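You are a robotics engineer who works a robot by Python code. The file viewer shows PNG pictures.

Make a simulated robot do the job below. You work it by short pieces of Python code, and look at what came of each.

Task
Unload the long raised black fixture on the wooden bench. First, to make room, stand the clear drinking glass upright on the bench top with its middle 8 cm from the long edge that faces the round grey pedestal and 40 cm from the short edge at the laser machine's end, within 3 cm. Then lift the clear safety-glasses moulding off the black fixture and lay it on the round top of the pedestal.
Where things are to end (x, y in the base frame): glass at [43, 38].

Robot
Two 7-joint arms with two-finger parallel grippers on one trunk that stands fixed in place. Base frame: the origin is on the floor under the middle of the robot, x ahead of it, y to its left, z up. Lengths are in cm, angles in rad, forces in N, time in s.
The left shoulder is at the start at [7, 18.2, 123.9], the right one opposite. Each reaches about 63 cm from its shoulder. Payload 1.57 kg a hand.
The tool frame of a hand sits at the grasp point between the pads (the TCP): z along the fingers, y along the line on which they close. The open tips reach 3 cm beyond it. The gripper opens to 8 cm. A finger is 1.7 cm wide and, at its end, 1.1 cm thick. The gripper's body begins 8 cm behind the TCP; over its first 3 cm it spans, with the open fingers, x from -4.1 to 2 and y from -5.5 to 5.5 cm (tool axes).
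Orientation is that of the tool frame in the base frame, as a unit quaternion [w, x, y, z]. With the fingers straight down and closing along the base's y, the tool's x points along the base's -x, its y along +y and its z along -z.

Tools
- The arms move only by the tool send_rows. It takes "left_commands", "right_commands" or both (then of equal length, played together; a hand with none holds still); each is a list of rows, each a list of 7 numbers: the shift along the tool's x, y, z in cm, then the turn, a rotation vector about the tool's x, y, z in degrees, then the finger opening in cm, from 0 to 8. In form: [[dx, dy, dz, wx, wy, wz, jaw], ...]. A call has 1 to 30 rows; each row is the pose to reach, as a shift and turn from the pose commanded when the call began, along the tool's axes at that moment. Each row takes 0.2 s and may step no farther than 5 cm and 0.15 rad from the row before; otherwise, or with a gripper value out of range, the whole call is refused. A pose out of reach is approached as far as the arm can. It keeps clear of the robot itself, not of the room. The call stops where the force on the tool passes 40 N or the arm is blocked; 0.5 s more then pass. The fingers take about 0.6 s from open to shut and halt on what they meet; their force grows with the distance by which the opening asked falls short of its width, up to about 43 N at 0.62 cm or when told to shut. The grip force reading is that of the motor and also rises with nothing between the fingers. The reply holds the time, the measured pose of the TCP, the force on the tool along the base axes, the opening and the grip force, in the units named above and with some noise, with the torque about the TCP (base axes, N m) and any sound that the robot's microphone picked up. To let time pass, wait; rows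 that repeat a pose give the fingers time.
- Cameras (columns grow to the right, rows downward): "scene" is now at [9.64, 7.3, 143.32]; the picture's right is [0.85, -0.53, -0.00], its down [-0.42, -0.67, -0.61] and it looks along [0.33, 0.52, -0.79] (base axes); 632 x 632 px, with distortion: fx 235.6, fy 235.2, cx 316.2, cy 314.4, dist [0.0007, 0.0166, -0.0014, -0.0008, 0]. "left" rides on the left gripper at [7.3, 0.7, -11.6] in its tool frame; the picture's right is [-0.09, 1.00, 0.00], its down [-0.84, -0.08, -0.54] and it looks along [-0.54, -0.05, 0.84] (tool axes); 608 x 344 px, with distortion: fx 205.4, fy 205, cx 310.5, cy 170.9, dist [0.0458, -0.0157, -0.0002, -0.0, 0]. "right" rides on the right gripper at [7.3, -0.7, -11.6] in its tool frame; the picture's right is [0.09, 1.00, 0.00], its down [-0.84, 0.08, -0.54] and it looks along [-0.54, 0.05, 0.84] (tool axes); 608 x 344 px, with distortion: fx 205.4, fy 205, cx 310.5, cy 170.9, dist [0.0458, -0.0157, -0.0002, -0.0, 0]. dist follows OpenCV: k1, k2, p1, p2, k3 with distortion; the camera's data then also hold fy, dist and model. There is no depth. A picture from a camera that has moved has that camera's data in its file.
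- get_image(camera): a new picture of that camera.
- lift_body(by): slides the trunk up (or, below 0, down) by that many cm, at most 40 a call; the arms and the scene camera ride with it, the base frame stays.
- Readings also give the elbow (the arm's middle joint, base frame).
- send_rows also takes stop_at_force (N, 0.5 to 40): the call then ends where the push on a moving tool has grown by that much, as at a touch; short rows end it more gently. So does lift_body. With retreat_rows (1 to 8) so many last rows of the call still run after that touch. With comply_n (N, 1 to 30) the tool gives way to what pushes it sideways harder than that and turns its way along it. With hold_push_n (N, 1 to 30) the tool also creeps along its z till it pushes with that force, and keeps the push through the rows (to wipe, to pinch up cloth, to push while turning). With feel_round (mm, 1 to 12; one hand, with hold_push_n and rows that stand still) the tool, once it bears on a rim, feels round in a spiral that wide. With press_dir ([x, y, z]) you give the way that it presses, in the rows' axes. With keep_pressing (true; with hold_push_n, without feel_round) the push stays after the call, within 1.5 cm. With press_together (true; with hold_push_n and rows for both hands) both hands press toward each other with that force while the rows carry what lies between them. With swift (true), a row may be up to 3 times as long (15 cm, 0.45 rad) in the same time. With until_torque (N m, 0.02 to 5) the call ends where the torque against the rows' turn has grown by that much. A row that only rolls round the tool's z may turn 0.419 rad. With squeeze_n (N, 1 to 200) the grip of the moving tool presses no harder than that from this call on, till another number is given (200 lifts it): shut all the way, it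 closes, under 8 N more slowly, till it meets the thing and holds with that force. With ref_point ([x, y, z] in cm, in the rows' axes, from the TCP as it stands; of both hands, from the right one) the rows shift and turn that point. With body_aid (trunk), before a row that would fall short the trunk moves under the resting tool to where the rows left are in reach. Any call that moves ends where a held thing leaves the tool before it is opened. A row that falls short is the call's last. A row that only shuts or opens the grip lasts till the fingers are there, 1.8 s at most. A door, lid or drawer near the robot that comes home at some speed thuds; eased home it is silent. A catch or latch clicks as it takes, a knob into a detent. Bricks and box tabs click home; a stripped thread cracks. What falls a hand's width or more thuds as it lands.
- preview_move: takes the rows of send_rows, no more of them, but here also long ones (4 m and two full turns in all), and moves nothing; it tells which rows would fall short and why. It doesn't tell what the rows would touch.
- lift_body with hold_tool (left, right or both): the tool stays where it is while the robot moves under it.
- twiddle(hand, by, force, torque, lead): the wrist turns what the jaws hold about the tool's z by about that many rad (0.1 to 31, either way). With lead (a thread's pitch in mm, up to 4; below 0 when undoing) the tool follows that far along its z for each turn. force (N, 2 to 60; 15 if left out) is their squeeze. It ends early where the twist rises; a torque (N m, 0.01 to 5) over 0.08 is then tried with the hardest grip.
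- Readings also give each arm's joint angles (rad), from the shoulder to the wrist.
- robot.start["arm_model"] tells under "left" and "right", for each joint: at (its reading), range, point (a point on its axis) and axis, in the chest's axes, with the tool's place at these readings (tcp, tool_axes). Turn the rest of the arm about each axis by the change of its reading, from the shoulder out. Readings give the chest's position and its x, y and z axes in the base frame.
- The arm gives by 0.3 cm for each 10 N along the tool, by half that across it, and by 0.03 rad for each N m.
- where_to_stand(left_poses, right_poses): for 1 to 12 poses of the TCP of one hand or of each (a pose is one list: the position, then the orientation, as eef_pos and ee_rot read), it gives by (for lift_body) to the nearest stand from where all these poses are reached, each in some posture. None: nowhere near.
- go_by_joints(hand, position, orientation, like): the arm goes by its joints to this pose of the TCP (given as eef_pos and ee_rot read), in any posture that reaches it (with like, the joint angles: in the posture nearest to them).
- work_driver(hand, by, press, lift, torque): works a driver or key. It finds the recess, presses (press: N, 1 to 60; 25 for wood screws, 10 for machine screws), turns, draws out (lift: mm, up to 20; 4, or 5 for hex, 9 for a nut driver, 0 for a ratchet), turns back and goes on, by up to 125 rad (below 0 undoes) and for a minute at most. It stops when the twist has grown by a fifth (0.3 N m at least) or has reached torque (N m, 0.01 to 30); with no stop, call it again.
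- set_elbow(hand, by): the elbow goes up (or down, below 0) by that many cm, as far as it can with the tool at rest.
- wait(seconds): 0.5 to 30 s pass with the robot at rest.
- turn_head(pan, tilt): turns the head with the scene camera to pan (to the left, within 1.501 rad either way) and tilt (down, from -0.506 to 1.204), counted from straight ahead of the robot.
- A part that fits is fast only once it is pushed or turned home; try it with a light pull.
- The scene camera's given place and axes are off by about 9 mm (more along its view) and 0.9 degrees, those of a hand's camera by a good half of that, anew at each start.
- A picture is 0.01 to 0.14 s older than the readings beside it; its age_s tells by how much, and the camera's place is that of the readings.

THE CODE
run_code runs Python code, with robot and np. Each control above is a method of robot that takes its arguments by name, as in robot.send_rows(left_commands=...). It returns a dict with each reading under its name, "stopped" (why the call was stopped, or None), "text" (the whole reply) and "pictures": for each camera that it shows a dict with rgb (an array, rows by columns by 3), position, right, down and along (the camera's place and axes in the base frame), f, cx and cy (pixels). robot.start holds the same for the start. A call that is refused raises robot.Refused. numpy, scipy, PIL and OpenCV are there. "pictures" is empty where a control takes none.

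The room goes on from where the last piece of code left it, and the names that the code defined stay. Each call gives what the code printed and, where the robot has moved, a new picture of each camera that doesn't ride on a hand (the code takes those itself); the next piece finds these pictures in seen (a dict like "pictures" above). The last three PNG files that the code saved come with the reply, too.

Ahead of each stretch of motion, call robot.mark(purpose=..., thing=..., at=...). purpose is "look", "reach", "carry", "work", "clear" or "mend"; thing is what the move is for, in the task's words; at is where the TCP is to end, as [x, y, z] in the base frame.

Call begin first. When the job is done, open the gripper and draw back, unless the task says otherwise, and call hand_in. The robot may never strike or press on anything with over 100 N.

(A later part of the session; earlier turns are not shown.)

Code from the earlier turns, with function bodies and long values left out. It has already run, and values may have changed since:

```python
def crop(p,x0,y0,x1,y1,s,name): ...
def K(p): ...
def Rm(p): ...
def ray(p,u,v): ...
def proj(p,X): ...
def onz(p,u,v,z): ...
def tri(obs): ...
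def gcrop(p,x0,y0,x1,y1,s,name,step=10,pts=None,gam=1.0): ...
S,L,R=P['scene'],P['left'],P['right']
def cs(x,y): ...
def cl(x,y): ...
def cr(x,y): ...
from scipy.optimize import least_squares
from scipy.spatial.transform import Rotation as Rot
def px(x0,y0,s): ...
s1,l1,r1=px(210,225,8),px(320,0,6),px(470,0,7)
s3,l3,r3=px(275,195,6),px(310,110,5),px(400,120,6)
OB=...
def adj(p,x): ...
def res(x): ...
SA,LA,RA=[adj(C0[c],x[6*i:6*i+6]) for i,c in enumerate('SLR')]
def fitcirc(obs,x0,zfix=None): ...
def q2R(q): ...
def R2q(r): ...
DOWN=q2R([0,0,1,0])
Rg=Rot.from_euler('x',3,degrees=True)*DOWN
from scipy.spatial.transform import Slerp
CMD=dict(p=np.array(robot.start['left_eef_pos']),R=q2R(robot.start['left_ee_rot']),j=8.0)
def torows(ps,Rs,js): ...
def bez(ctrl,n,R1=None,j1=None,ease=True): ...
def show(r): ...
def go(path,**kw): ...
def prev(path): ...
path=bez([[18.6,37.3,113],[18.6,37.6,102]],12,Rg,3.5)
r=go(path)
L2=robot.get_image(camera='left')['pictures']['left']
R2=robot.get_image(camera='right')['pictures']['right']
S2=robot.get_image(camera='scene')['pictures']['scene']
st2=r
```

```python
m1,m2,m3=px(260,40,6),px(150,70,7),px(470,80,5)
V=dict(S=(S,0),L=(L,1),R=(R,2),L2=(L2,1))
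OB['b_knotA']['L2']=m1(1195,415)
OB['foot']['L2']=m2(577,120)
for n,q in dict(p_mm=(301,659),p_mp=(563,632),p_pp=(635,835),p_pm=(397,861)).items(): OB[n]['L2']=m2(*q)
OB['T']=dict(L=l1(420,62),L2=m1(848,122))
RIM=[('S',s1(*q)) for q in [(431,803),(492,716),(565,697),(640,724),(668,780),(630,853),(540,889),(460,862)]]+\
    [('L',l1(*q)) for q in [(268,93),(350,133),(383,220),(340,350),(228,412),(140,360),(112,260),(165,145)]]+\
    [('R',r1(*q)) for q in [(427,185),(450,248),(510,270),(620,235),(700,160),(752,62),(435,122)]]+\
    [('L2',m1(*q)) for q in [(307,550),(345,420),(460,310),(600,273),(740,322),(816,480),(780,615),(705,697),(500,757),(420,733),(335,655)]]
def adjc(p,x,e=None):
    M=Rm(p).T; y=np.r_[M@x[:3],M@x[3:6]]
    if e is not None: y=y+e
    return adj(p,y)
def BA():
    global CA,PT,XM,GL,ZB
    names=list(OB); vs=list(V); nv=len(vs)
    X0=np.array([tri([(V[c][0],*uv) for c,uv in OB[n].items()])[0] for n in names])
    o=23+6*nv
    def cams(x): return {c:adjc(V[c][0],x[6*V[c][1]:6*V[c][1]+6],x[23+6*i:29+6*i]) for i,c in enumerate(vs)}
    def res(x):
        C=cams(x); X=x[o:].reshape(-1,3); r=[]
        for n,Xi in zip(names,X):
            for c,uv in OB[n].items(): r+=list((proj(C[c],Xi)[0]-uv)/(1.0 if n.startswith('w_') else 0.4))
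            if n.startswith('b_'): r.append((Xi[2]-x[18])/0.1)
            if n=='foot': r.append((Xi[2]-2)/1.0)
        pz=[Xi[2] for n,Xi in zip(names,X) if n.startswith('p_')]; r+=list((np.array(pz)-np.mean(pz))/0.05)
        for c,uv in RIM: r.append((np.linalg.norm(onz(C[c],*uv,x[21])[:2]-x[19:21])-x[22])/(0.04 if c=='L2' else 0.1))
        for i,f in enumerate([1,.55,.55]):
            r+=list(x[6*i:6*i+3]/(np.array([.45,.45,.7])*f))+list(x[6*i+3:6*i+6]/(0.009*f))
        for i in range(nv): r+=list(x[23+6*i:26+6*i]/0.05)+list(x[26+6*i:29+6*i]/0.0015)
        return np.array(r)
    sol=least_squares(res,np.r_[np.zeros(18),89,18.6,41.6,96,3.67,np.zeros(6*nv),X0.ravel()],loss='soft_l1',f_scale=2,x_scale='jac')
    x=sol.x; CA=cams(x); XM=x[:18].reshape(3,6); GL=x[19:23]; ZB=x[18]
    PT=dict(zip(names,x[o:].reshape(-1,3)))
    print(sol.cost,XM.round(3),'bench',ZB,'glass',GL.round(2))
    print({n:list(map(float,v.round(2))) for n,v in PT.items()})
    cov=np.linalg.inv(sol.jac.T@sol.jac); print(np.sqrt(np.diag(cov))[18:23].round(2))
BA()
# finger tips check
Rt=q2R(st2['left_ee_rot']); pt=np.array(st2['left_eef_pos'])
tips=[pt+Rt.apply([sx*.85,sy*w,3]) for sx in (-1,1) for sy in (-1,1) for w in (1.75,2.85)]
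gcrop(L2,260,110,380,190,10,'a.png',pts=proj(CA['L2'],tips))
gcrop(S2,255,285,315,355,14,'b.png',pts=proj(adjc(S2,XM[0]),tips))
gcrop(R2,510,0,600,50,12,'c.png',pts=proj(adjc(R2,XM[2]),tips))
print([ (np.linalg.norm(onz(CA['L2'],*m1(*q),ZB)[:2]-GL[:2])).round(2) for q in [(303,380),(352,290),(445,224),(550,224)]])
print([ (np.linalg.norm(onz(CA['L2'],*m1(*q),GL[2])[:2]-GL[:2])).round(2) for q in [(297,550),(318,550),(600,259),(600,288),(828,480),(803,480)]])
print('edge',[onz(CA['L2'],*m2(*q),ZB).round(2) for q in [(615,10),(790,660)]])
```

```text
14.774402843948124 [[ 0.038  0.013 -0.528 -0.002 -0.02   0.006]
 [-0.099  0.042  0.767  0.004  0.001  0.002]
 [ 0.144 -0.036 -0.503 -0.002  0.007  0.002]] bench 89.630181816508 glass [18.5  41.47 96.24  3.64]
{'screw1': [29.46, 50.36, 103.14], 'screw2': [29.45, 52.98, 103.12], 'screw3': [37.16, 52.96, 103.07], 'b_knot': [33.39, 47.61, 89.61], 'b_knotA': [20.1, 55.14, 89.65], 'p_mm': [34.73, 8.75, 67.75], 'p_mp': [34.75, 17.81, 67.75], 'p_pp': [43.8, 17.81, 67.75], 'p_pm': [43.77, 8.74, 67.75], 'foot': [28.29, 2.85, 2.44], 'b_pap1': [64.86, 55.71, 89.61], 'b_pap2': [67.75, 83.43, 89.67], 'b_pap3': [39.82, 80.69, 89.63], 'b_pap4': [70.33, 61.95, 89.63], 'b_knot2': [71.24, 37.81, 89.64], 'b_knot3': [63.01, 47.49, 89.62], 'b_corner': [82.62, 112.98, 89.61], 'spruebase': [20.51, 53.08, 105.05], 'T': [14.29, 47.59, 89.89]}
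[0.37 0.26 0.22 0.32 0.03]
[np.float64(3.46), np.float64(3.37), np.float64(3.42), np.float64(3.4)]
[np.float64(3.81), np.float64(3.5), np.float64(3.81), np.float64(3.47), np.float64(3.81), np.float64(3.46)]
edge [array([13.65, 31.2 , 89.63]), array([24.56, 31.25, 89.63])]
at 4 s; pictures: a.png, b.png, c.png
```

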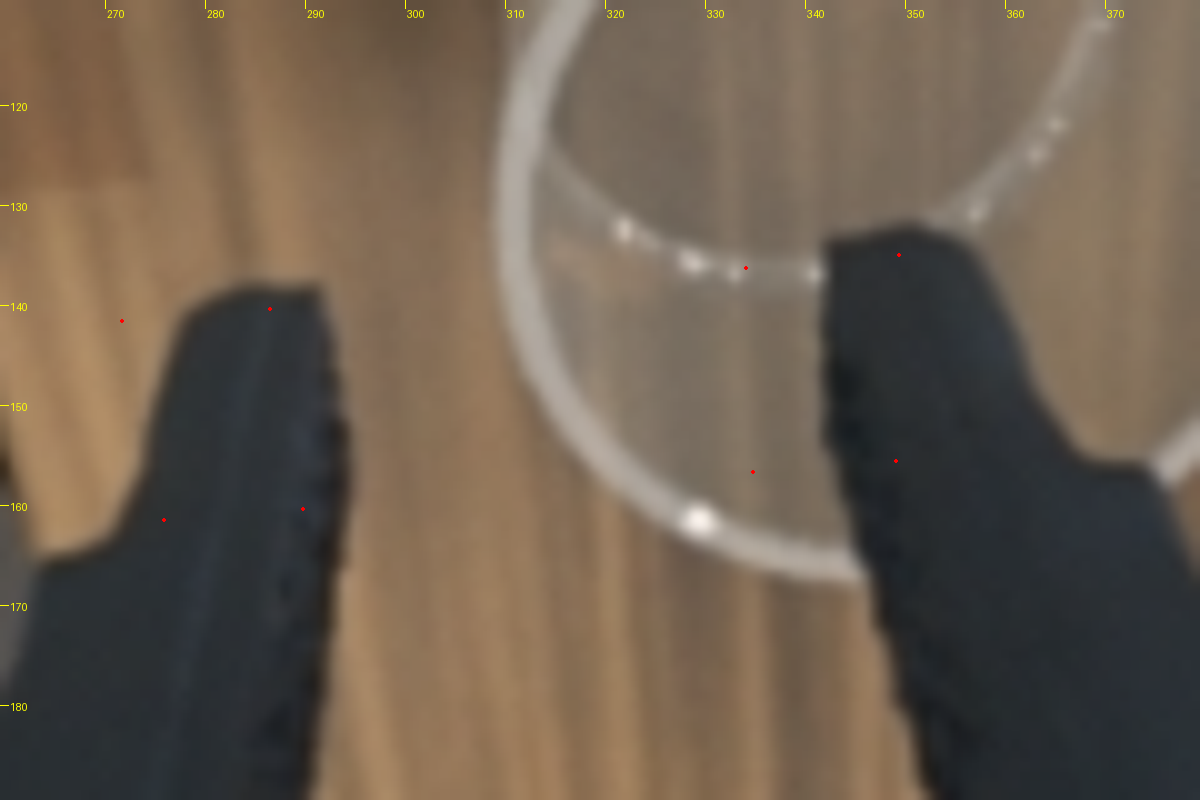

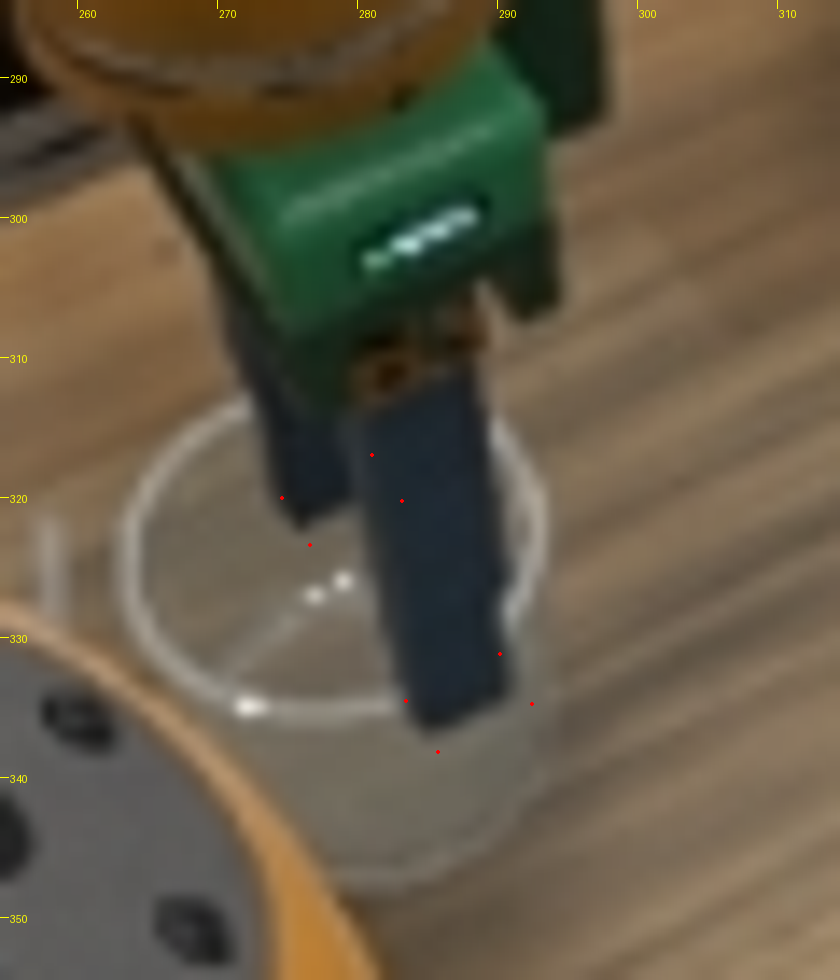

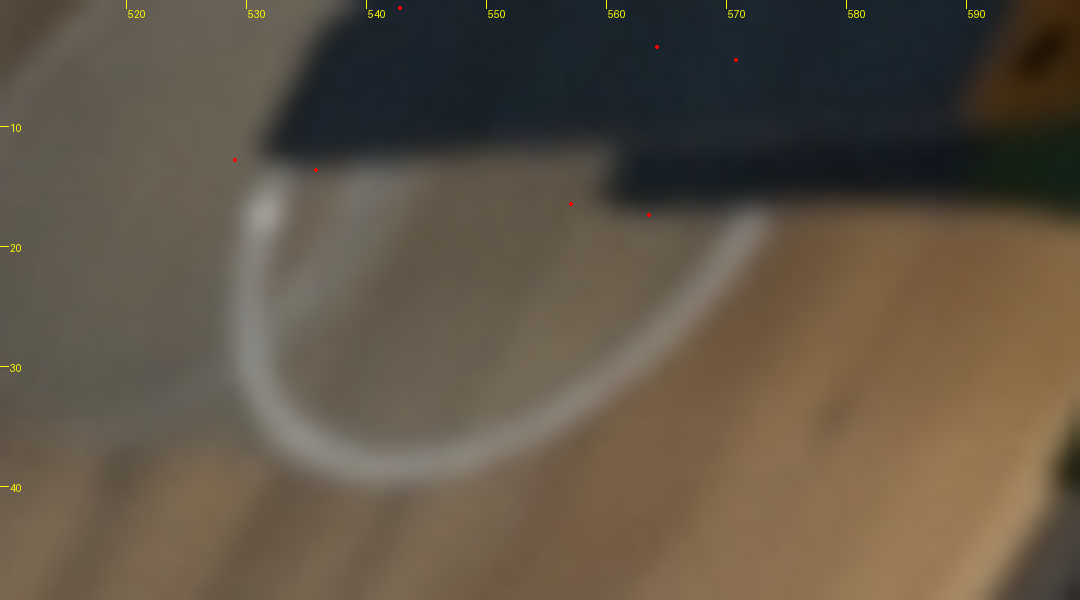

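```python
def toolpt(st,h,v): return np.array(st[h+'_eef_pos'])+q2R(st[h+'_ee_rot']).apply(v)
st0=robot.start
KN=[('L2',px(260,110,10)(322,288),toolpt(st2,'left',[.85,-1.78,3]),0.7),('L2',px(260,110,10)(823,242),toolpt(st2,'left',[.85,1.78,3]),0.7),
    ('S',px(255,285,14)(428,734),toolpt(st2,'left',[.85,-2.85,3]),0.8),('S',px(255,285,14)(512,695),toolpt(st2,'left',[-.85,-2.85,3]),0.8),
    ('R',px(510,0,12)(258,160),toolpt(st2,'left',[-.85,-2.85,3]),1),('R',px(510,0,12)(601,205),toolpt(st2,'left',[-.85,1.78,3]),1),
    ('R',px(230,130,7)(219,66),toolpt(st0,'right',[.85,-4,3]),1.5),('R',px(230,130,7)(922,128),toolpt(st0,'right',[.85,4,3]),1.5),
    ('S',s3(100,230),toolpt(st0,'left',[.85,4,3]),1),('S',s3(156,212),toolpt(st0,'left',[-.85,4,3]),1)]
for c,uv,X,s in KN: print(c,np.round(proj(CA[c],X)[0]-uv,1))
def BA():
    global CA,PT,XM,GL,ZB
    names=list(OB); vs=list(V); nv=len(vs)
    X0=np.array([tri([(V[c][0],*uv) for c,uv in OB[n].items()])[0] for n in names])
    o=23+6*nv
    def cams(x): return {c:adjc(V[c][0],x[6*V[c][1]:6*V[c][1]+6],x[23+6*i:29+6*i]) for i,c in enumerate(vs)}
    def res(x):
        C=cams(x); X=x[o:].reshape(-1,3); r=[]
        for n,Xi in zip(names,X):
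            for c,uv in OB[n].items(): r+=list((proj(C[c],Xi)[0]-uv)/(1.0 if n.startswith('w_') else 0.4))
            if n.startswith('b_'): r.append((Xi[2]-x[18])/0.1)
            if n=='foot': r.append((Xi[2]-2)/1.0)
        pz=[Xi[2] for n,Xi in zip(names,X) if n.startswith('p_')]; r+=list((np.array(pz)-np.mean(pz))/0.05)
        for c,uv in RIM: r.append((np.linalg.norm(onz(C[c],*uv,x[21])[:2]-x[19:21])-x[22])/(0.04 if c=='L2' else 0.1))
        for c,uv,Xk,s in KN: r+=list((proj(C[c],Xk)[0]-uv)/s)
        for i,f in enumerate([1,.55,.55]):
            r+=list(x[6*i:6*i+3]/(np.array([.6,.6,.9])*f))+list(x[6*i+3:6*i+6]/(0.009*f))
        for i in range(nv): r+=list(x[23+6*i:26+6*i]/0.05)+list(x[26+6*i:29+6*i]/0.0015)
        return np.array(r)
    sol=least_squares(res,np.r_[np.zeros(18),89,18.6,41.6,96,3.67,np.zeros(6*nv),X0.ravel()],loss='soft_l1',f_scale=2,x_scale='jac')
    x=sol.x; CA=cams(x); XM=x[:18].reshape(3,6); GL=x[19:23]; ZB=x[18]
    PT=dict(zip(names,x[o:].reshape(-1,3)))
    print(sol.cost,XM.round(3),'bench',ZB,'glass',GL.round(2))
    print({n:list(map(float,v.round(2))) for n,v in PT.items()})
    cov=np.linalg.inv(sol.jac.T@sol.jac); print(np.sqrt(np.diag(cov))[18:23].round(2))
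BA()
for c,uv,X,s in KN: print(c,np.round(proj(CA[c],X)[0]-uv,1))
print('edge',[onz(CA['L2'],*m2(*q),ZB).round(2) for q in [(615,10),(790,660)]],[onz(CA['L'],*l3(*q),ZB).round(1) for q in [(2,200),(25,430),(52,680),(140,720)]])
```

```text
L2 [-5.6  2.1]
L2 [-7.3  2.6]
S [0.6 1.4]
S [1.4 0.7]
R [-2.  -0.5]
R [-2.5 -0.5]
R [-4.1 -2.6]
R [-3.1 -3. ]
S [0.9 1.4]
S [1.1 0.9]
17.724257243970236 [[ 0.12   0.215 -0.628 -0.003 -0.017  0.007]
 [-0.533  0.144  0.843  0.003 -0.001  0.003]
 [-0.067 -0.223 -0.63  -0.004  0.003  0.004]] bench 89.77782906490935 glass [18.57 40.96 96.38  3.61]
{'screw1': [29.47, 49.77, 103.27], 'screw2': [29.49, 52.4, 103.22], 'screw3': [37.14, 52.34, 103.21], 'b_knot': [33.41, 47.05, 89.77], 'b_knotA': [20.19, 54.53, 89.8], 'p_mm': [34.71, 8.32, 67.96], 'p_mp': [34.75, 17.35, 67.95], 'p_pp': [43.77, 17.33, 67.95], 'p_pm': [43.72, 8.29, 67.96], 'foot': [28.38, 2.31, 2.54], 'b_pap1': [64.8, 55.06, 89.76], 'b_pap2': [67.72, 82.65, 89.81], 'b_pap3': [39.88, 79.96, 89.78], 'b_pap4': [70.27, 61.29, 89.78], 'b_knot2': [71.14, 37.23, 89.79], 'b_knot3': [62.94, 46.89, 89.77], 'b_corner': [82.58, 112.02, 89.74], 'spruebase': [20.6, 52.54, 105.12], 'T': [14.41, 47.02, 90.08]}
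[0.18 0.05 0.05 0.1  0.02]
L2 [0.5 0.1]
L2 [-0.8  0.3]
S [-0.4  0.3]
S [ 0.3 -0.3]
R [ 0.2 -0.2]
R [-0.2 -0.3]
R [-0.2 -0.3]
R [-0. -1.]
S [-0.4  0.1]
S [-0.2 -0.3]
edge [array([13.75, 30.76, 89.78]), array([24.59, 30.79, 89.78])] [array([40.3, 30.5, 89.8]), array([55.3, 30.4, 89.8]), array([77.7, 30.3, 89.8]), array([82.7, 36.3, 89.8])]
at 4 s; pictures: none, as the robot has not moved
```

```python
ps,Rs,js=bez([[18.68,37.45,95.2]],6,Rg,2.4)
r=go((ps,Rs,js))
if not r['stopped'] and np.linalg.norm(r['left_force'])<3:
    r=go(([CMD['p']],[Rg],[0.0]),squeeze_n=25)
st3=r
L3=robot.get_image(camera='left')['pictures']['left']
R3=robot.get_image(camera='right')['pictures']['right']
gcrop(L3,0,0,608,344,2.2,'a.png',step=20)
gcrop(R3,450,0,608,100,6,'b.png')
```

```text
clock: 5.2
left_eef_pos: [18.56, 37.38, 95.21]
left_ee_rot: [0.001, 0.0, 1.0, 0.025]
left_force: [0.9, 0.5, -0.1]
left_moment: [0.02, -0.02, -0.01]
left_finger_gap: 2.38
left_gripper_force: 0.0
left_joint angles: [0.74, 1.977, -1.4, 2.239, 1.363, -0.923, 0.377]
left_elbow: [2.61, 39.26, 128.93]
right_eef_pos: [32.95, 1.2, 128.32]
right_ee_rot: [-0.001, 0.0, 1.0, -0.001]
right_force: [0.2, -0.7, 0.4]
right_moment: [0.02, 0.0, -0.04]
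right_finger_gap: 7.98
right_gripper_force: 0.1
right_joint angles: [2.402, -0.152, -1.702, 0.698, 2.33, -2.016, 0.974]
right_elbow: [21.49, -12.79, 139.19]
left joints allow a turn about the tool's z of: [3.316, -2.618]
trunk travel left (down, up): [-87.6, 6.4]
chest position: [0.25, 0.23, 123.87]
chest axes: [[1.0, 0.0, -0.0015], [0.0, 1.0, -0.0021], [0.0015, 0.0021, 1.0]]
head pan, tilt: [1.012, 0.908]
clock: 6.2
left_eef_pos: [18.64, 37.29, 95.28]
left_ee_rot: [0.002, 0.001, 1.0, 0.027]
left_force: [-0.4, -0.3, 0.1]
left_mean force: [0.11, -0.03, 0.01]
left_moment: [0.06, -0.01, -0.01]
left_finger_gap: 0.36
left_gripper_force: 29.9
left_joint angles: [0.74, 1.977, -1.4, 2.239, 1.358, -0.923, 0.38]
left_elbow: [2.61, 39.26, 128.93]
right_eef_pos: [32.97, 1.21, 128.31]
right_ee_rot: [-0.001, 0.0, 1.0, -0.001]
right_force: [-0.6, -0.2, 0.5]
right_mean force: [0.11, -0.02, 0.22]
right_moment: [-0.02, 0.0, -0.02]
right_finger_gap: 7.98
right_gripper_force: 0.1
right_joint angles: [2.4, -0.154, -1.702, 0.696, 2.33, -2.016, 0.974]
right_elbow: [21.49, -12.79, 139.19]
left joints allow a turn about the tool's z of: [3.316, -2.618]
trunk travel left (down, up): [-87.6, 6.4]
chest position: [0.26, 0.23, 123.87]
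chest axes: [[1.0, 0.0, -0.0015], [0.0, 1.0, -0.0022], [0.0015, 0.0022, 1.0]]
head pan, tilt: [1.012, 0.908]
at 6 s; pictures: scene, a.png, b.png
```

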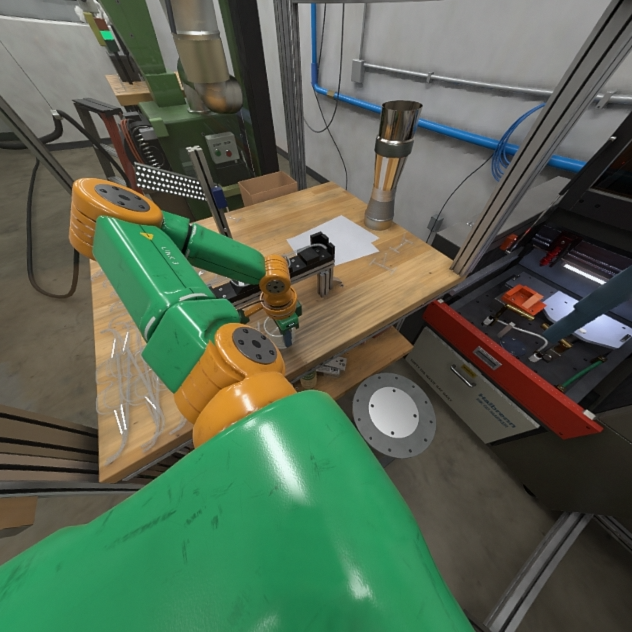

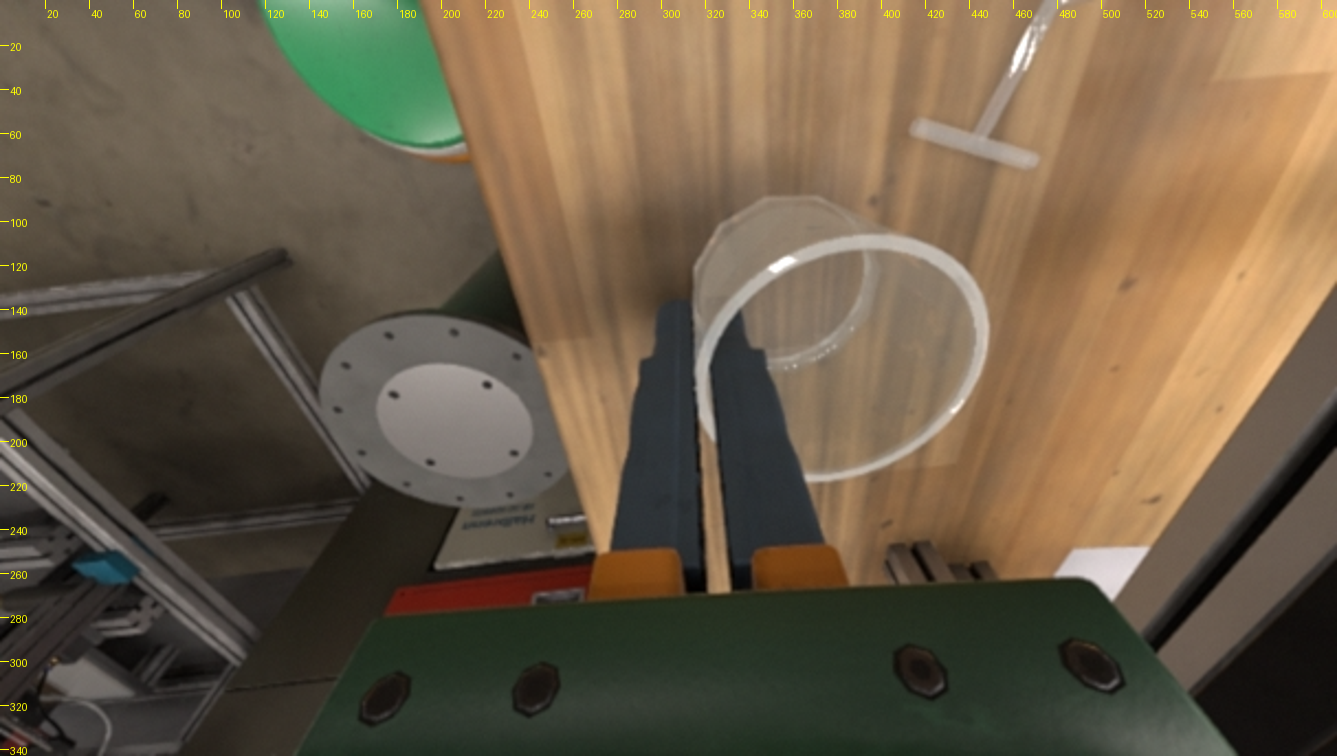

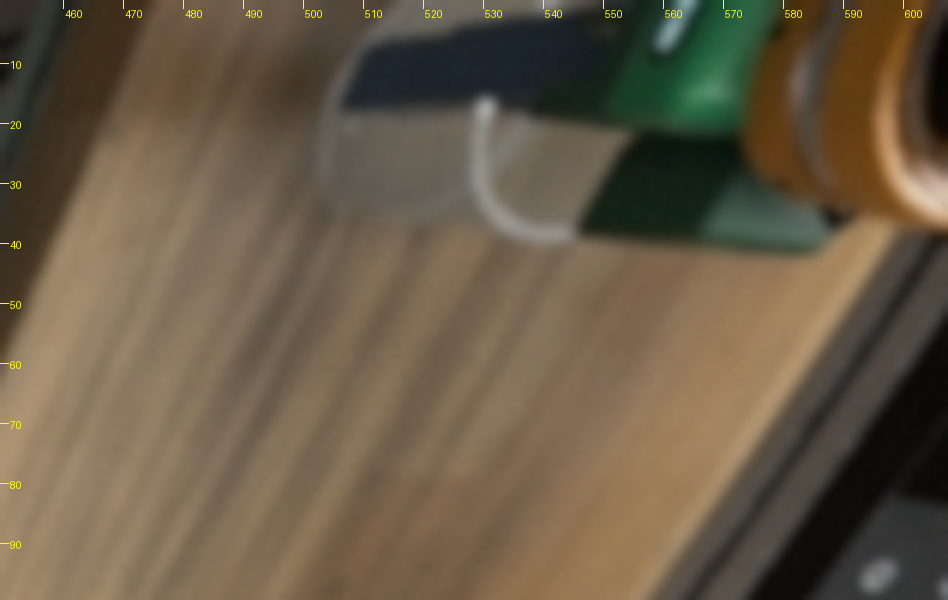

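```python
path=bez([[18.7,37.3,102.5],[42.9,34.6,102.5],[42.9,34.6,96.2]],14)
prev(path)
robot.mark(purpose='carry',thing='clear drinking glass',at=[42.9,34.6,95.2])
r=go(path)
st4=r
L4=robot.get_image(camera='left')['pictures']['left']
R4=robot.get_image(camera='right')['pictures']['right']
gcrop(L4,0,0,608,344,2.2,'a.png',step=20)
gcrop(R4,420,50,608,190,6,'b.png')
```

```text
every row is in reach
clock: 8.1
left_eef_pos: [32.97, 35.72, 100.91]
left_ee_rot: [-0.004, 0.0, 1.0, 0.023]
left_force: [0.6, -0.2, 0.3]
left_moment: [0.05, -0.01, -0.01]
left_finger_gap: 0.0
left_gripper_force: 0.0
left_joint angles: [0.901, 1.347, -0.864, 1.742, 1.4, -1.66, 0.335]
left_elbow: [13.1, 39.3, 120.9]
right_eef_pos: [33.14, 1.12, 128.29]
right_ee_rot: [-0.001, 0.0, 1.0, -0.001]
right_force: [-0.3, -0.2, 0.7]
right_moment: [0.01, 0.01, -0.01]
right_finger_gap: 7.98
right_gripper_force: 0.0
right_joint angles: [2.405, -0.15, -1.7, 0.705, 2.332, -2.014, 0.981]
right_elbow: [21.34, -12.54, 139.29]
left joints allow a turn about the tool's z of: [3.316, -2.618]
trunk travel left (down, up): [-87.6, 6.4]
chest position: [0.45, 0.17, 123.77]
chest axes: [[1.0, 0.0, -0.0034], [0.0, 1.0, -0.002], [0.0034, 0.002, 1.0]]
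head pan, tilt: [1.012, 0.908]
stopped in row 8 (left hand): the held thing left the tool; the commanded pose is now the measured one
at 8 s; pictures: scene, a.png, b.png
```

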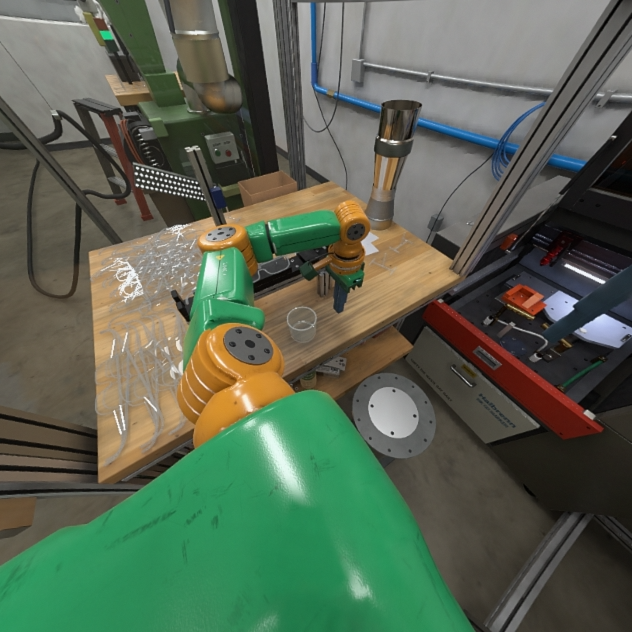

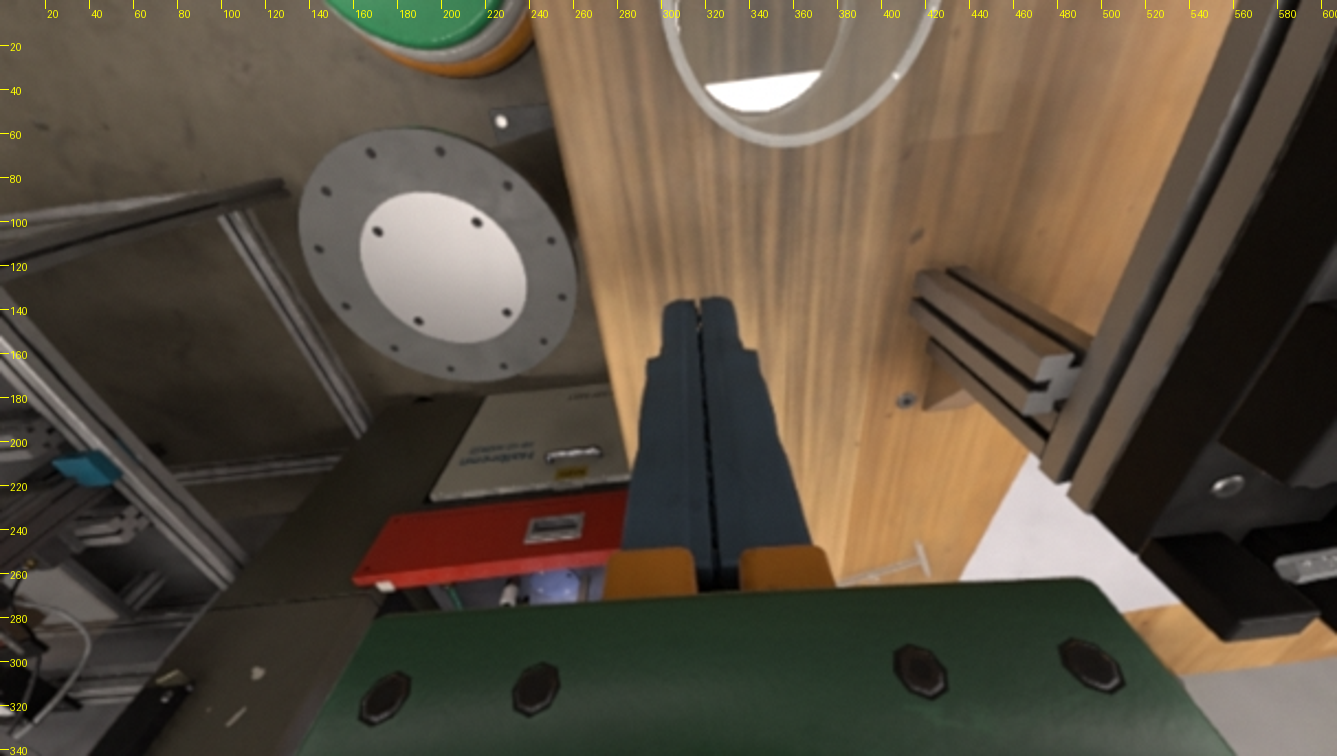

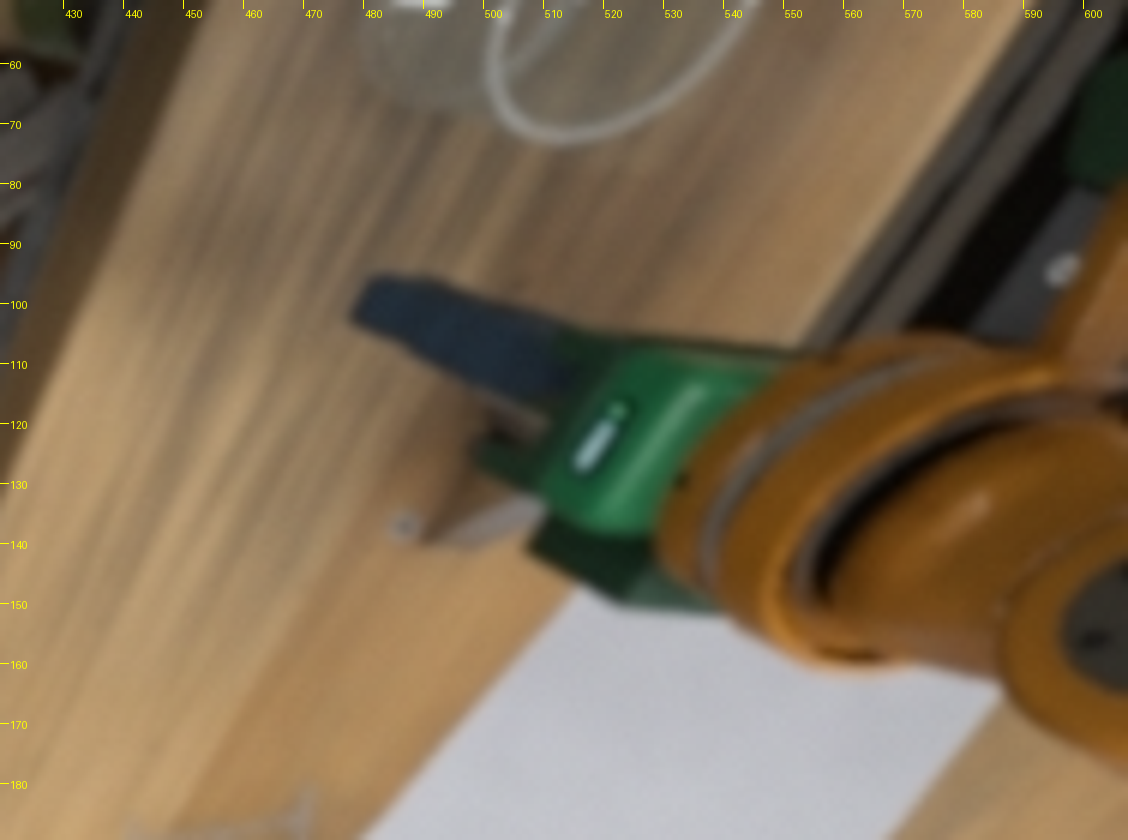

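```python
S4=robot.get_image(camera='scene')['pictures']['scene']
L4=robot.get_image(camera='left')['pictures']['left']
R4=robot.get_image(camera='right')['pictures']['right']
gcrop(S4,270,290,340,355,14,'a.png')
gcrop(L4,150,0,450,160,4.5,'b.png')
gcrop(R4,465,10,565,110,9,'c.png')
```

```text
at 8 s; pictures: a.png, b.png, c.png
```

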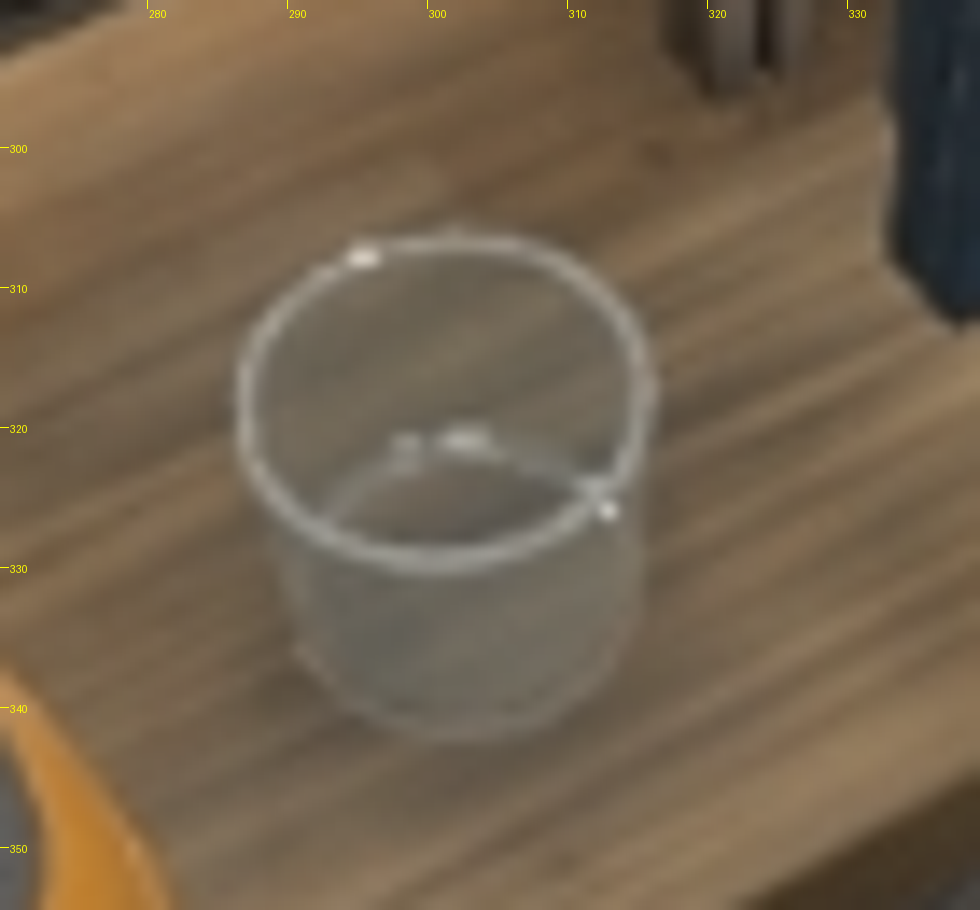

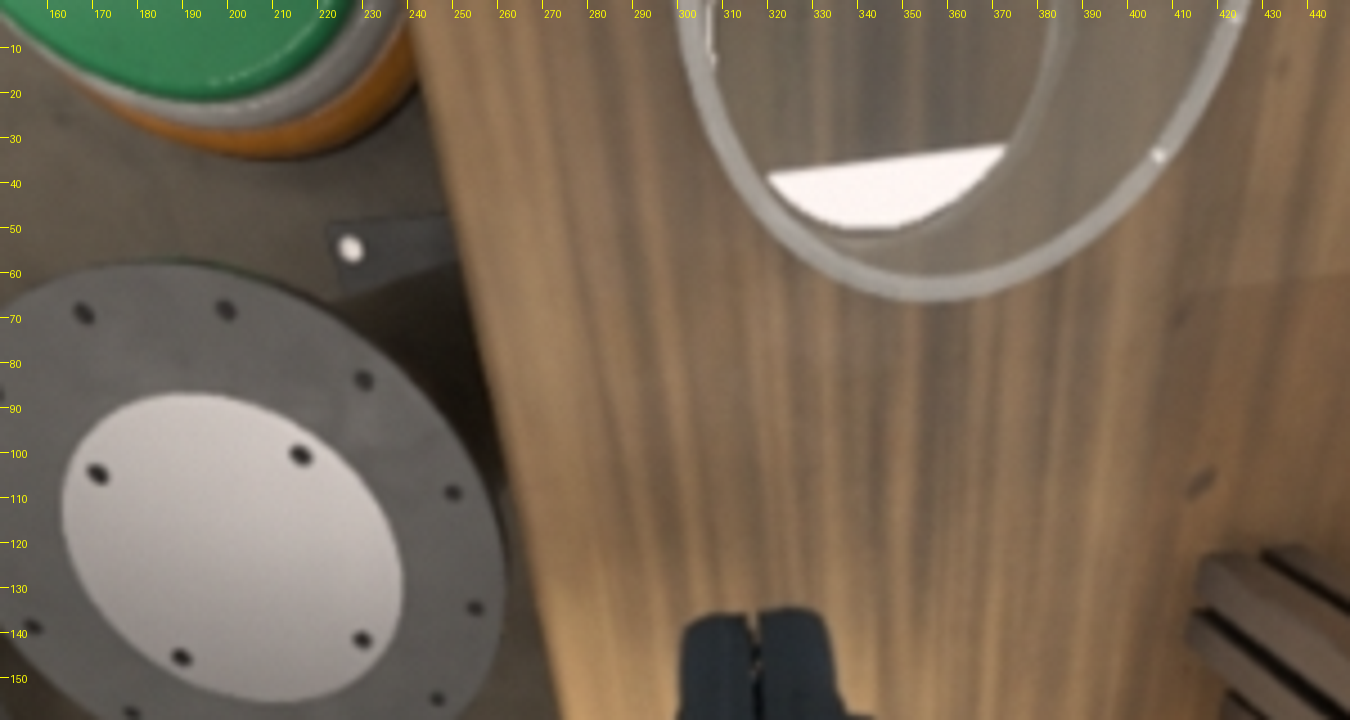

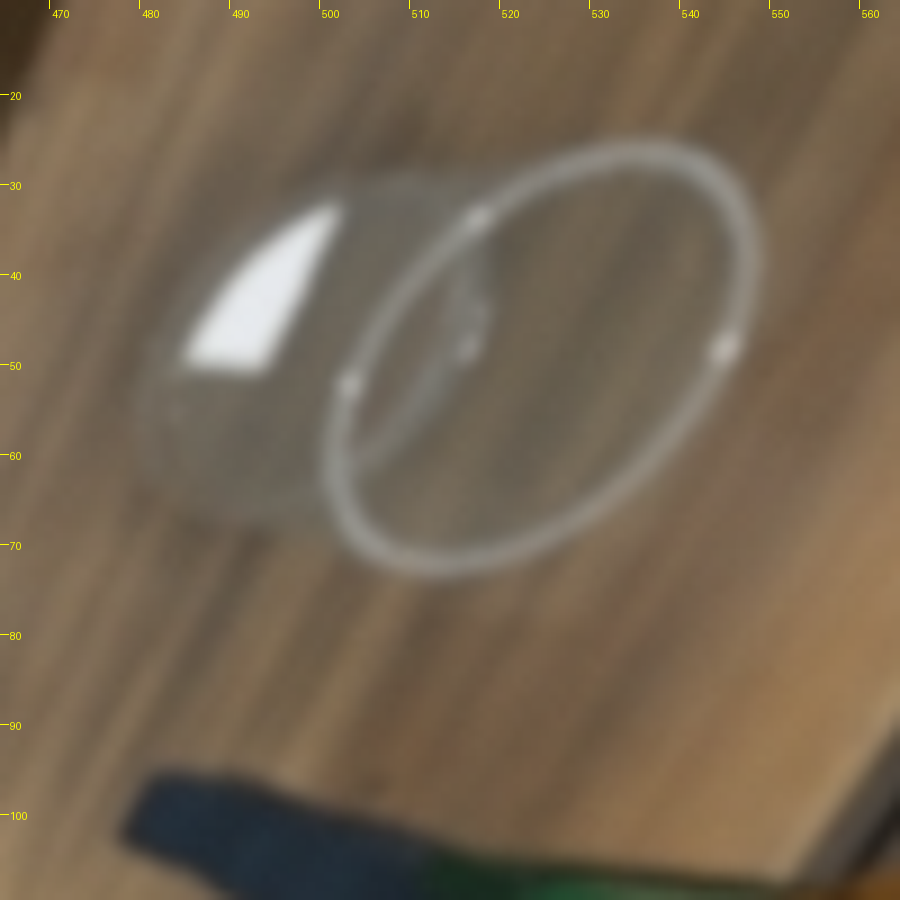

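```python
n1,n2,n3=px(270,290,14),px(150,0,4.5),px(465,10,9)
V['L4']=(L4,1); V['L3']=(L3,1)
OB['foot']['L4']=n2(351,249); OB['b_knot']['L4']=n2(1201,483)
for n,q in dict(p_mm=(97,474),p_mp=(301,455),p_pp=(362,640),p_pm=(181,657)).items(): OB[n]['L4']=n2(*q)
f22=px(0,0,2.2)
for n,q in dict(p_mm=(393.5,395),p_mp=(487,385),p_pp=(514,453),p_pm=(430.5,462)).items(): OB[n]['L3']=f22(*q)
OB['b_knotA']['L3']=f22(1241,276); OB['T']['L3']=f22(975,143)
KN.append(('L4',n2(753,612),toolpt(st4,'left',[.85,0,3]),0.6))
BA()
a,b,c=adjc(S4,XM[0]),CA['L4'],adjc(R4,XM[2])
oS=[(a,n1(*q)) for q in [(243,410),(290,305),(365,259),(480,243),(590,285),(645,385),(600,495),(440,563),(320,530)]]
oL=[(b,n2(*q)) for q in [(690,20),(715,125),(765,210),(850,275),(930,289),(1040,257),(1159,156),(1232,15)]]
oR=[(c,n3(*q)) for q in [(335,460),(349,384),(400,295),(479,218),(645,153),(725,190),(750,265),(725,349),(620,485),(445,567),(370,545)]]
for o in (oS,oL,oR): print(fitcirc(o,[25,39,96.4,3.6],GL[2]))
print(fitcirc(oS+oL+oR,[25,39,96.4,3.6]))
```

```text
269.3876999776461 [[ 0.156  0.181 -0.571 -0.004 -0.017  0.008]
 [-0.554  0.14   1.029  0.004 -0.002  0.004]
 [-0.074 -0.191 -0.608 -0.002  0.004  0.004]] bench 89.84336116551518 glass [18.58 40.94 96.39  3.59]
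{'screw1': [29.44, 49.64, 103.37], 'screw2': [29.47, 52.24, 103.33], 'screw3': [37.08, 52.19, 103.3], 'b_knot': [33.41, 46.98, 89.84], 'b_knotA': [20.09, 54.62, 89.83], 'p_mm': [34.69, 8.34, 67.86], 'p_mp': [34.73, 17.37, 67.85], 'p_pp': [43.72, 17.33, 67.85], 'p_pm': [43.66, 8.32, 67.85], 'foot': [28.32, 2.34, 2.31], 'b_pap1': [64.64, 54.92, 89.83], 'b_pap2': [67.55, 82.38, 89.89], 'b_pap3': [39.86, 79.75, 89.84], 'b_pap4': [70.1, 61.13, 89.85], 'b_knot2': [70.94, 37.15, 89.84], 'b_knot3': [62.79, 46.79, 89.84], 'b_corner': [82.34, 111.6, 89.82], 'spruebase': [20.65, 52.39, 105.21], 'T': [14.56, 47.2, 89.49]}
[0.18 0.05 0.05 0.09 0.02]
(array([24.34, 39.27, 96.39,  3.58]), array([ 0.02,  0.02, -0.02, -0.01,  0.01,  0.01, -0.01,  0.02, -0.04,
        0.  ]))
(array([24.4 , 39.29, 96.39,  3.58]), array([-0.02,  0.01,  0.01,  0.02, -0.  , -0.04,  0.01,  0.01,  0.  ]))
(array([24.42, 39.22, 96.39,  3.61]), array([-0.01,  0.02,  0.02, -0.03, -0.02, -0.  ,  0.07, -0.01, -0.05,
        0.02,  0.01,  0.  ]))
(array([24.4 , 39.35, 96.25,  3.61]), array([ 0.03,  0.03, -0.02, -0.02, -0.02, -0.03, -0.05, -0.01, -0.06,
       -0.01,  0.02,  0.01,  0.01, -0.02, -0.06, -0.01, -0.01,  0.02,
        0.04,  0.03, -0.02, -0.03, -0.01,  0.07,  0.  , -0.02,  0.06,
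        0.04,  0.  ]))
at 8 s; pictures: none, as the robot has not moved
```

```python
for n in OB:
    for c_,uv in OB[n].items():
        e=proj(CA[c_],PT[n])[0]-uv
        if np.linalg.norm(e)>1: print(n,c_,e.round(1))
del OB['b_knotA']['L3']
BA()
print(proj(CA['L3'],PT['b_knotA'])*2.2)
a,b,c=adjc(S4,XM[0]),CA['L4'],adjc(R4,XM[2])
for cam,o in ((a,oS),(b,oL),(c,oR)): print(fitcirc([(cam,q) for _,q in o],[25,39,96.4,3.6],GL[2])[0])
path=bez([[27,39.2,104],[24.45,39.33,103],[24.45,39.33,100.6]],8,DOWN,8.0)
prev(path)
```

```text
b_knotA L2 [ 1.8 -1.2]
b_knotA L3 [-45.5   1.1]
19.13484491347607 [[ 0.136  0.239 -0.646 -0.003 -0.017  0.006]
 [-0.559  0.139  0.848  0.003 -0.     0.003]
 [-0.071 -0.237 -0.647 -0.005  0.004  0.003]] bench 89.77153864993616 glass [18.57 40.96 96.38  3.61]
{'screw1': [29.47, 49.78, 103.28], 'screw2': [29.49, 52.41, 103.23], 'screw3': [37.14, 52.36, 103.22], 'b_knot': [33.44, 47.11, 89.76], 'b_knotA': [20.2, 54.55, 89.79], 'p_mm': [34.77, 8.33, 67.93], 'p_mp': [34.8, 17.37, 67.92], 'p_pp': [43.82, 17.34, 67.92], 'p_pm': [43.76, 8.31, 67.93], 'foot': [28.52, 2.33, 2.29], 'b_pap1': [64.84, 55.13, 89.76], 'b_pap2': [67.77, 82.76, 89.81], 'b_pap3': [39.88, 80.03, 89.77], 'b_pap4': [70.33, 61.38, 89.77], 'b_knot2': [71.2, 37.28, 89.78], 'b_knot3': [62.99, 46.95, 89.77], 'b_corner': [82.66, 112.23, 89.73], 'spruebase': [20.6, 52.54, 105.13], 'T': [14.41, 47.03, 90.09]}
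[0.17 0.05 0.05 0.09 0.02]
[[1125.9216471   281.62677559]]
[24.35 39.29 96.38  3.59]
[24.33 39.32 96.38  3.61]
[24.45 39.24 96.38  3.61]
every row is in reach
at 8 s; pictures: scene
```

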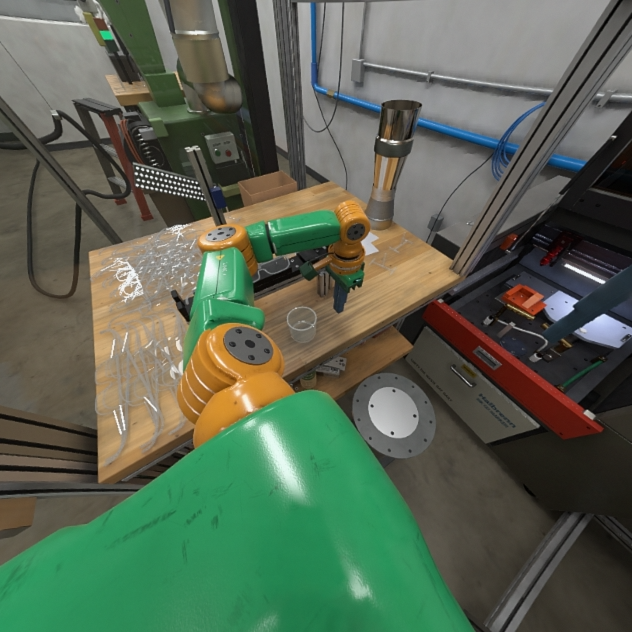

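```python
path=bez([[25.5,39.2,102.2],[24.4,39.33,100.4]],7,DOWN,8.0)
robot.mark(purpose='mend',thing='clear drinking glass',at=[24.35,39.3,96.0])
r=go(path,squeeze_n=200)
st5=robot.get_image(camera='left'); L5=st5['pictures']['left']
print(st5['text'])
th=np.linspace(0,2*np.pi,36,endpoint=False)
def circ(c,rad,z): return np.c_[c[0]+rad*np.cos(th),c[1]+rad*np.sin(th),np.full(len(th),z)]
gcrop(L5,230,70,410,200,7,'a.png',pts=proj(adjc(L5,XM[1]),circ([24.35,39.3],3.61,96.38)))
```

```text
clock: 9.9
left_eef_pos: [24.31, 39.18, 100.53]
left_ee_rot: [0.003, 0.001, 1.0, 0.0]
left_force: [0.0, -0.1, 0.6]
left_moment: [-0.02, -0.02, -0.02]
left_finger_gap: 7.99
left_gripper_force: 0.0
left_joint angles: [0.75, 1.866, -1.044, 1.977, 1.665, -1.234, 0.157]
left_elbow: [5.11, 39.64, 127.98]
right_eef_pos: [32.93, 1.27, 128.3]
right_ee_rot: [-0.001, 0.0, 1.0, -0.001]
right_force: [-0.9, 0.2, -0.8]
right_moment: [0.0, 0.0, -0.01]
right_finger_gap: 7.98
right_gripper_force: 0.0
right_joint angles: [2.402, -0.152, -1.702, 0.698, 2.33, -2.016, 0.974]
right_elbow: [21.64, -12.53, 139.46]
left joints allow a turn about the tool's z of: [3.142, -2.793]
trunk travel left (down, up): [-87.6, 6.4]
chest position: [0.08, 0.27, 123.86]
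chest axes: [[1.0, 0.0, -0.0018], [0.0, 1.0, -0.0022], [0.0018, 0.0022, 1.0]]
head pan, tilt: [1.012, 0.908]
taken
at 10 s; pictures: scene, a.png
```

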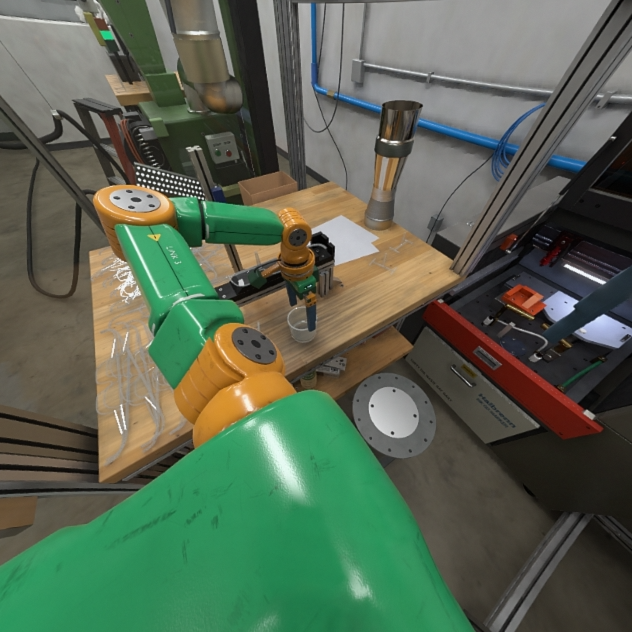

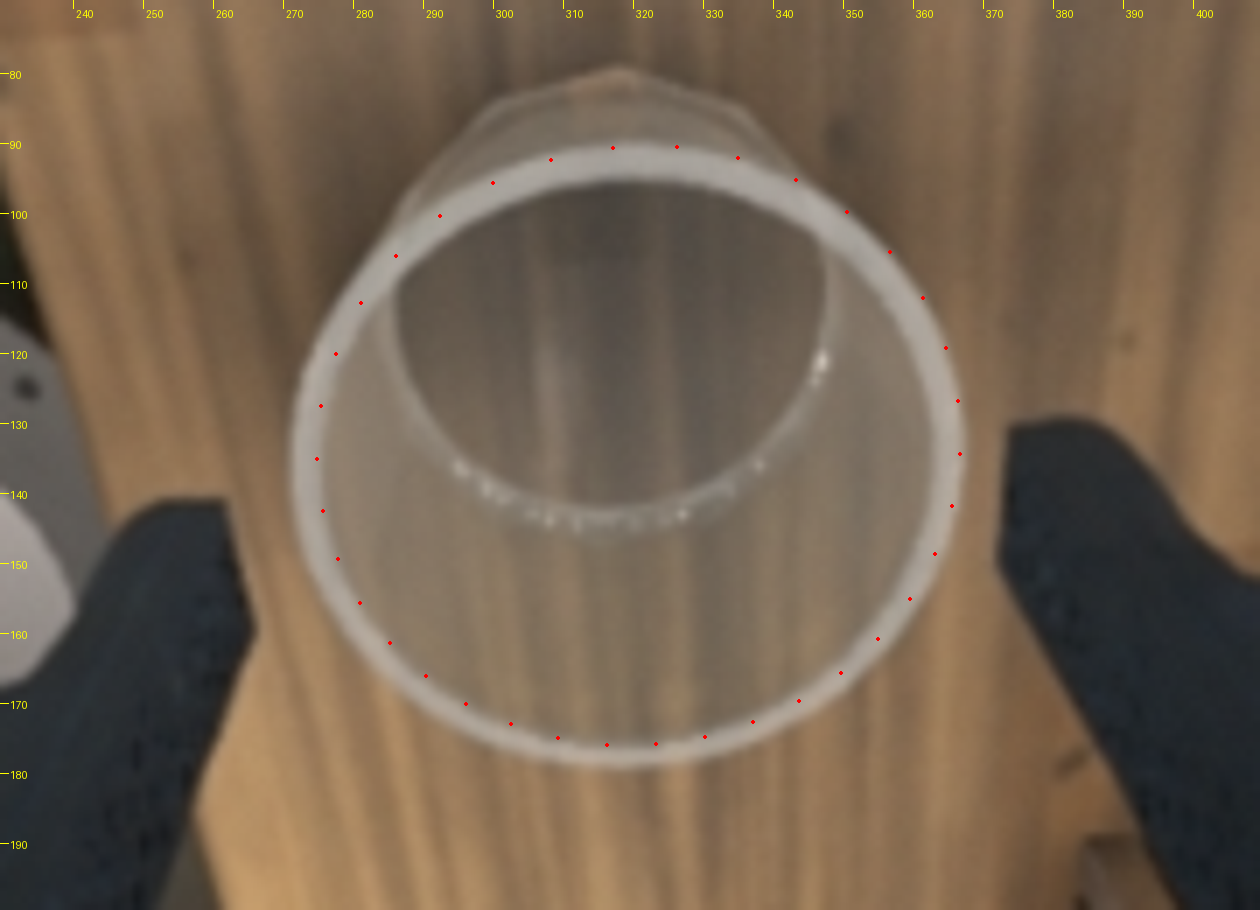

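```python
k=px(230,70,7)
c5=adjc(L5,XM[1])
o5=[(c5,k(*q)) for q in [(306,470),(345,320),(480,200),(630,161),(800,205),(915,325),(947,440),(900,600),(780,715),(620,755),(470,722),(350,610)]]
print(fitcirc(o5,[25,39,96.4,3.6],GL[2]))
print(st5.keys(), L5['position'])
for z in [97.45]:
    t=[onz(c5,*k(*q),z) for q in [(228,499),(258,630),(1007,427),(997,565)]]
    print(np.round(t,2),np.mean(t,0))
```

```text
(array([24.48, 39.15, 96.38,  3.61]), array([ 0.  ,  0.02, -0.02,  0.01,  0.  , -0.  ,  0.02, -0.03,  0.01,
        0.  ,  0.02, -0.03,  0.  ]))
dict_keys(['stopped', 'text', 'taken', 'pictures']) [ 17.06  39.69 112.12]
[[23.65 34.96 97.45]
 [25.25 34.94 97.45]
 [23.62 43.1  97.45]
 [25.21 43.11 97.45]] [24.43173441 39.02850225 97.45      ]
at 10 s; pictures: none, as the robot has not moved
```

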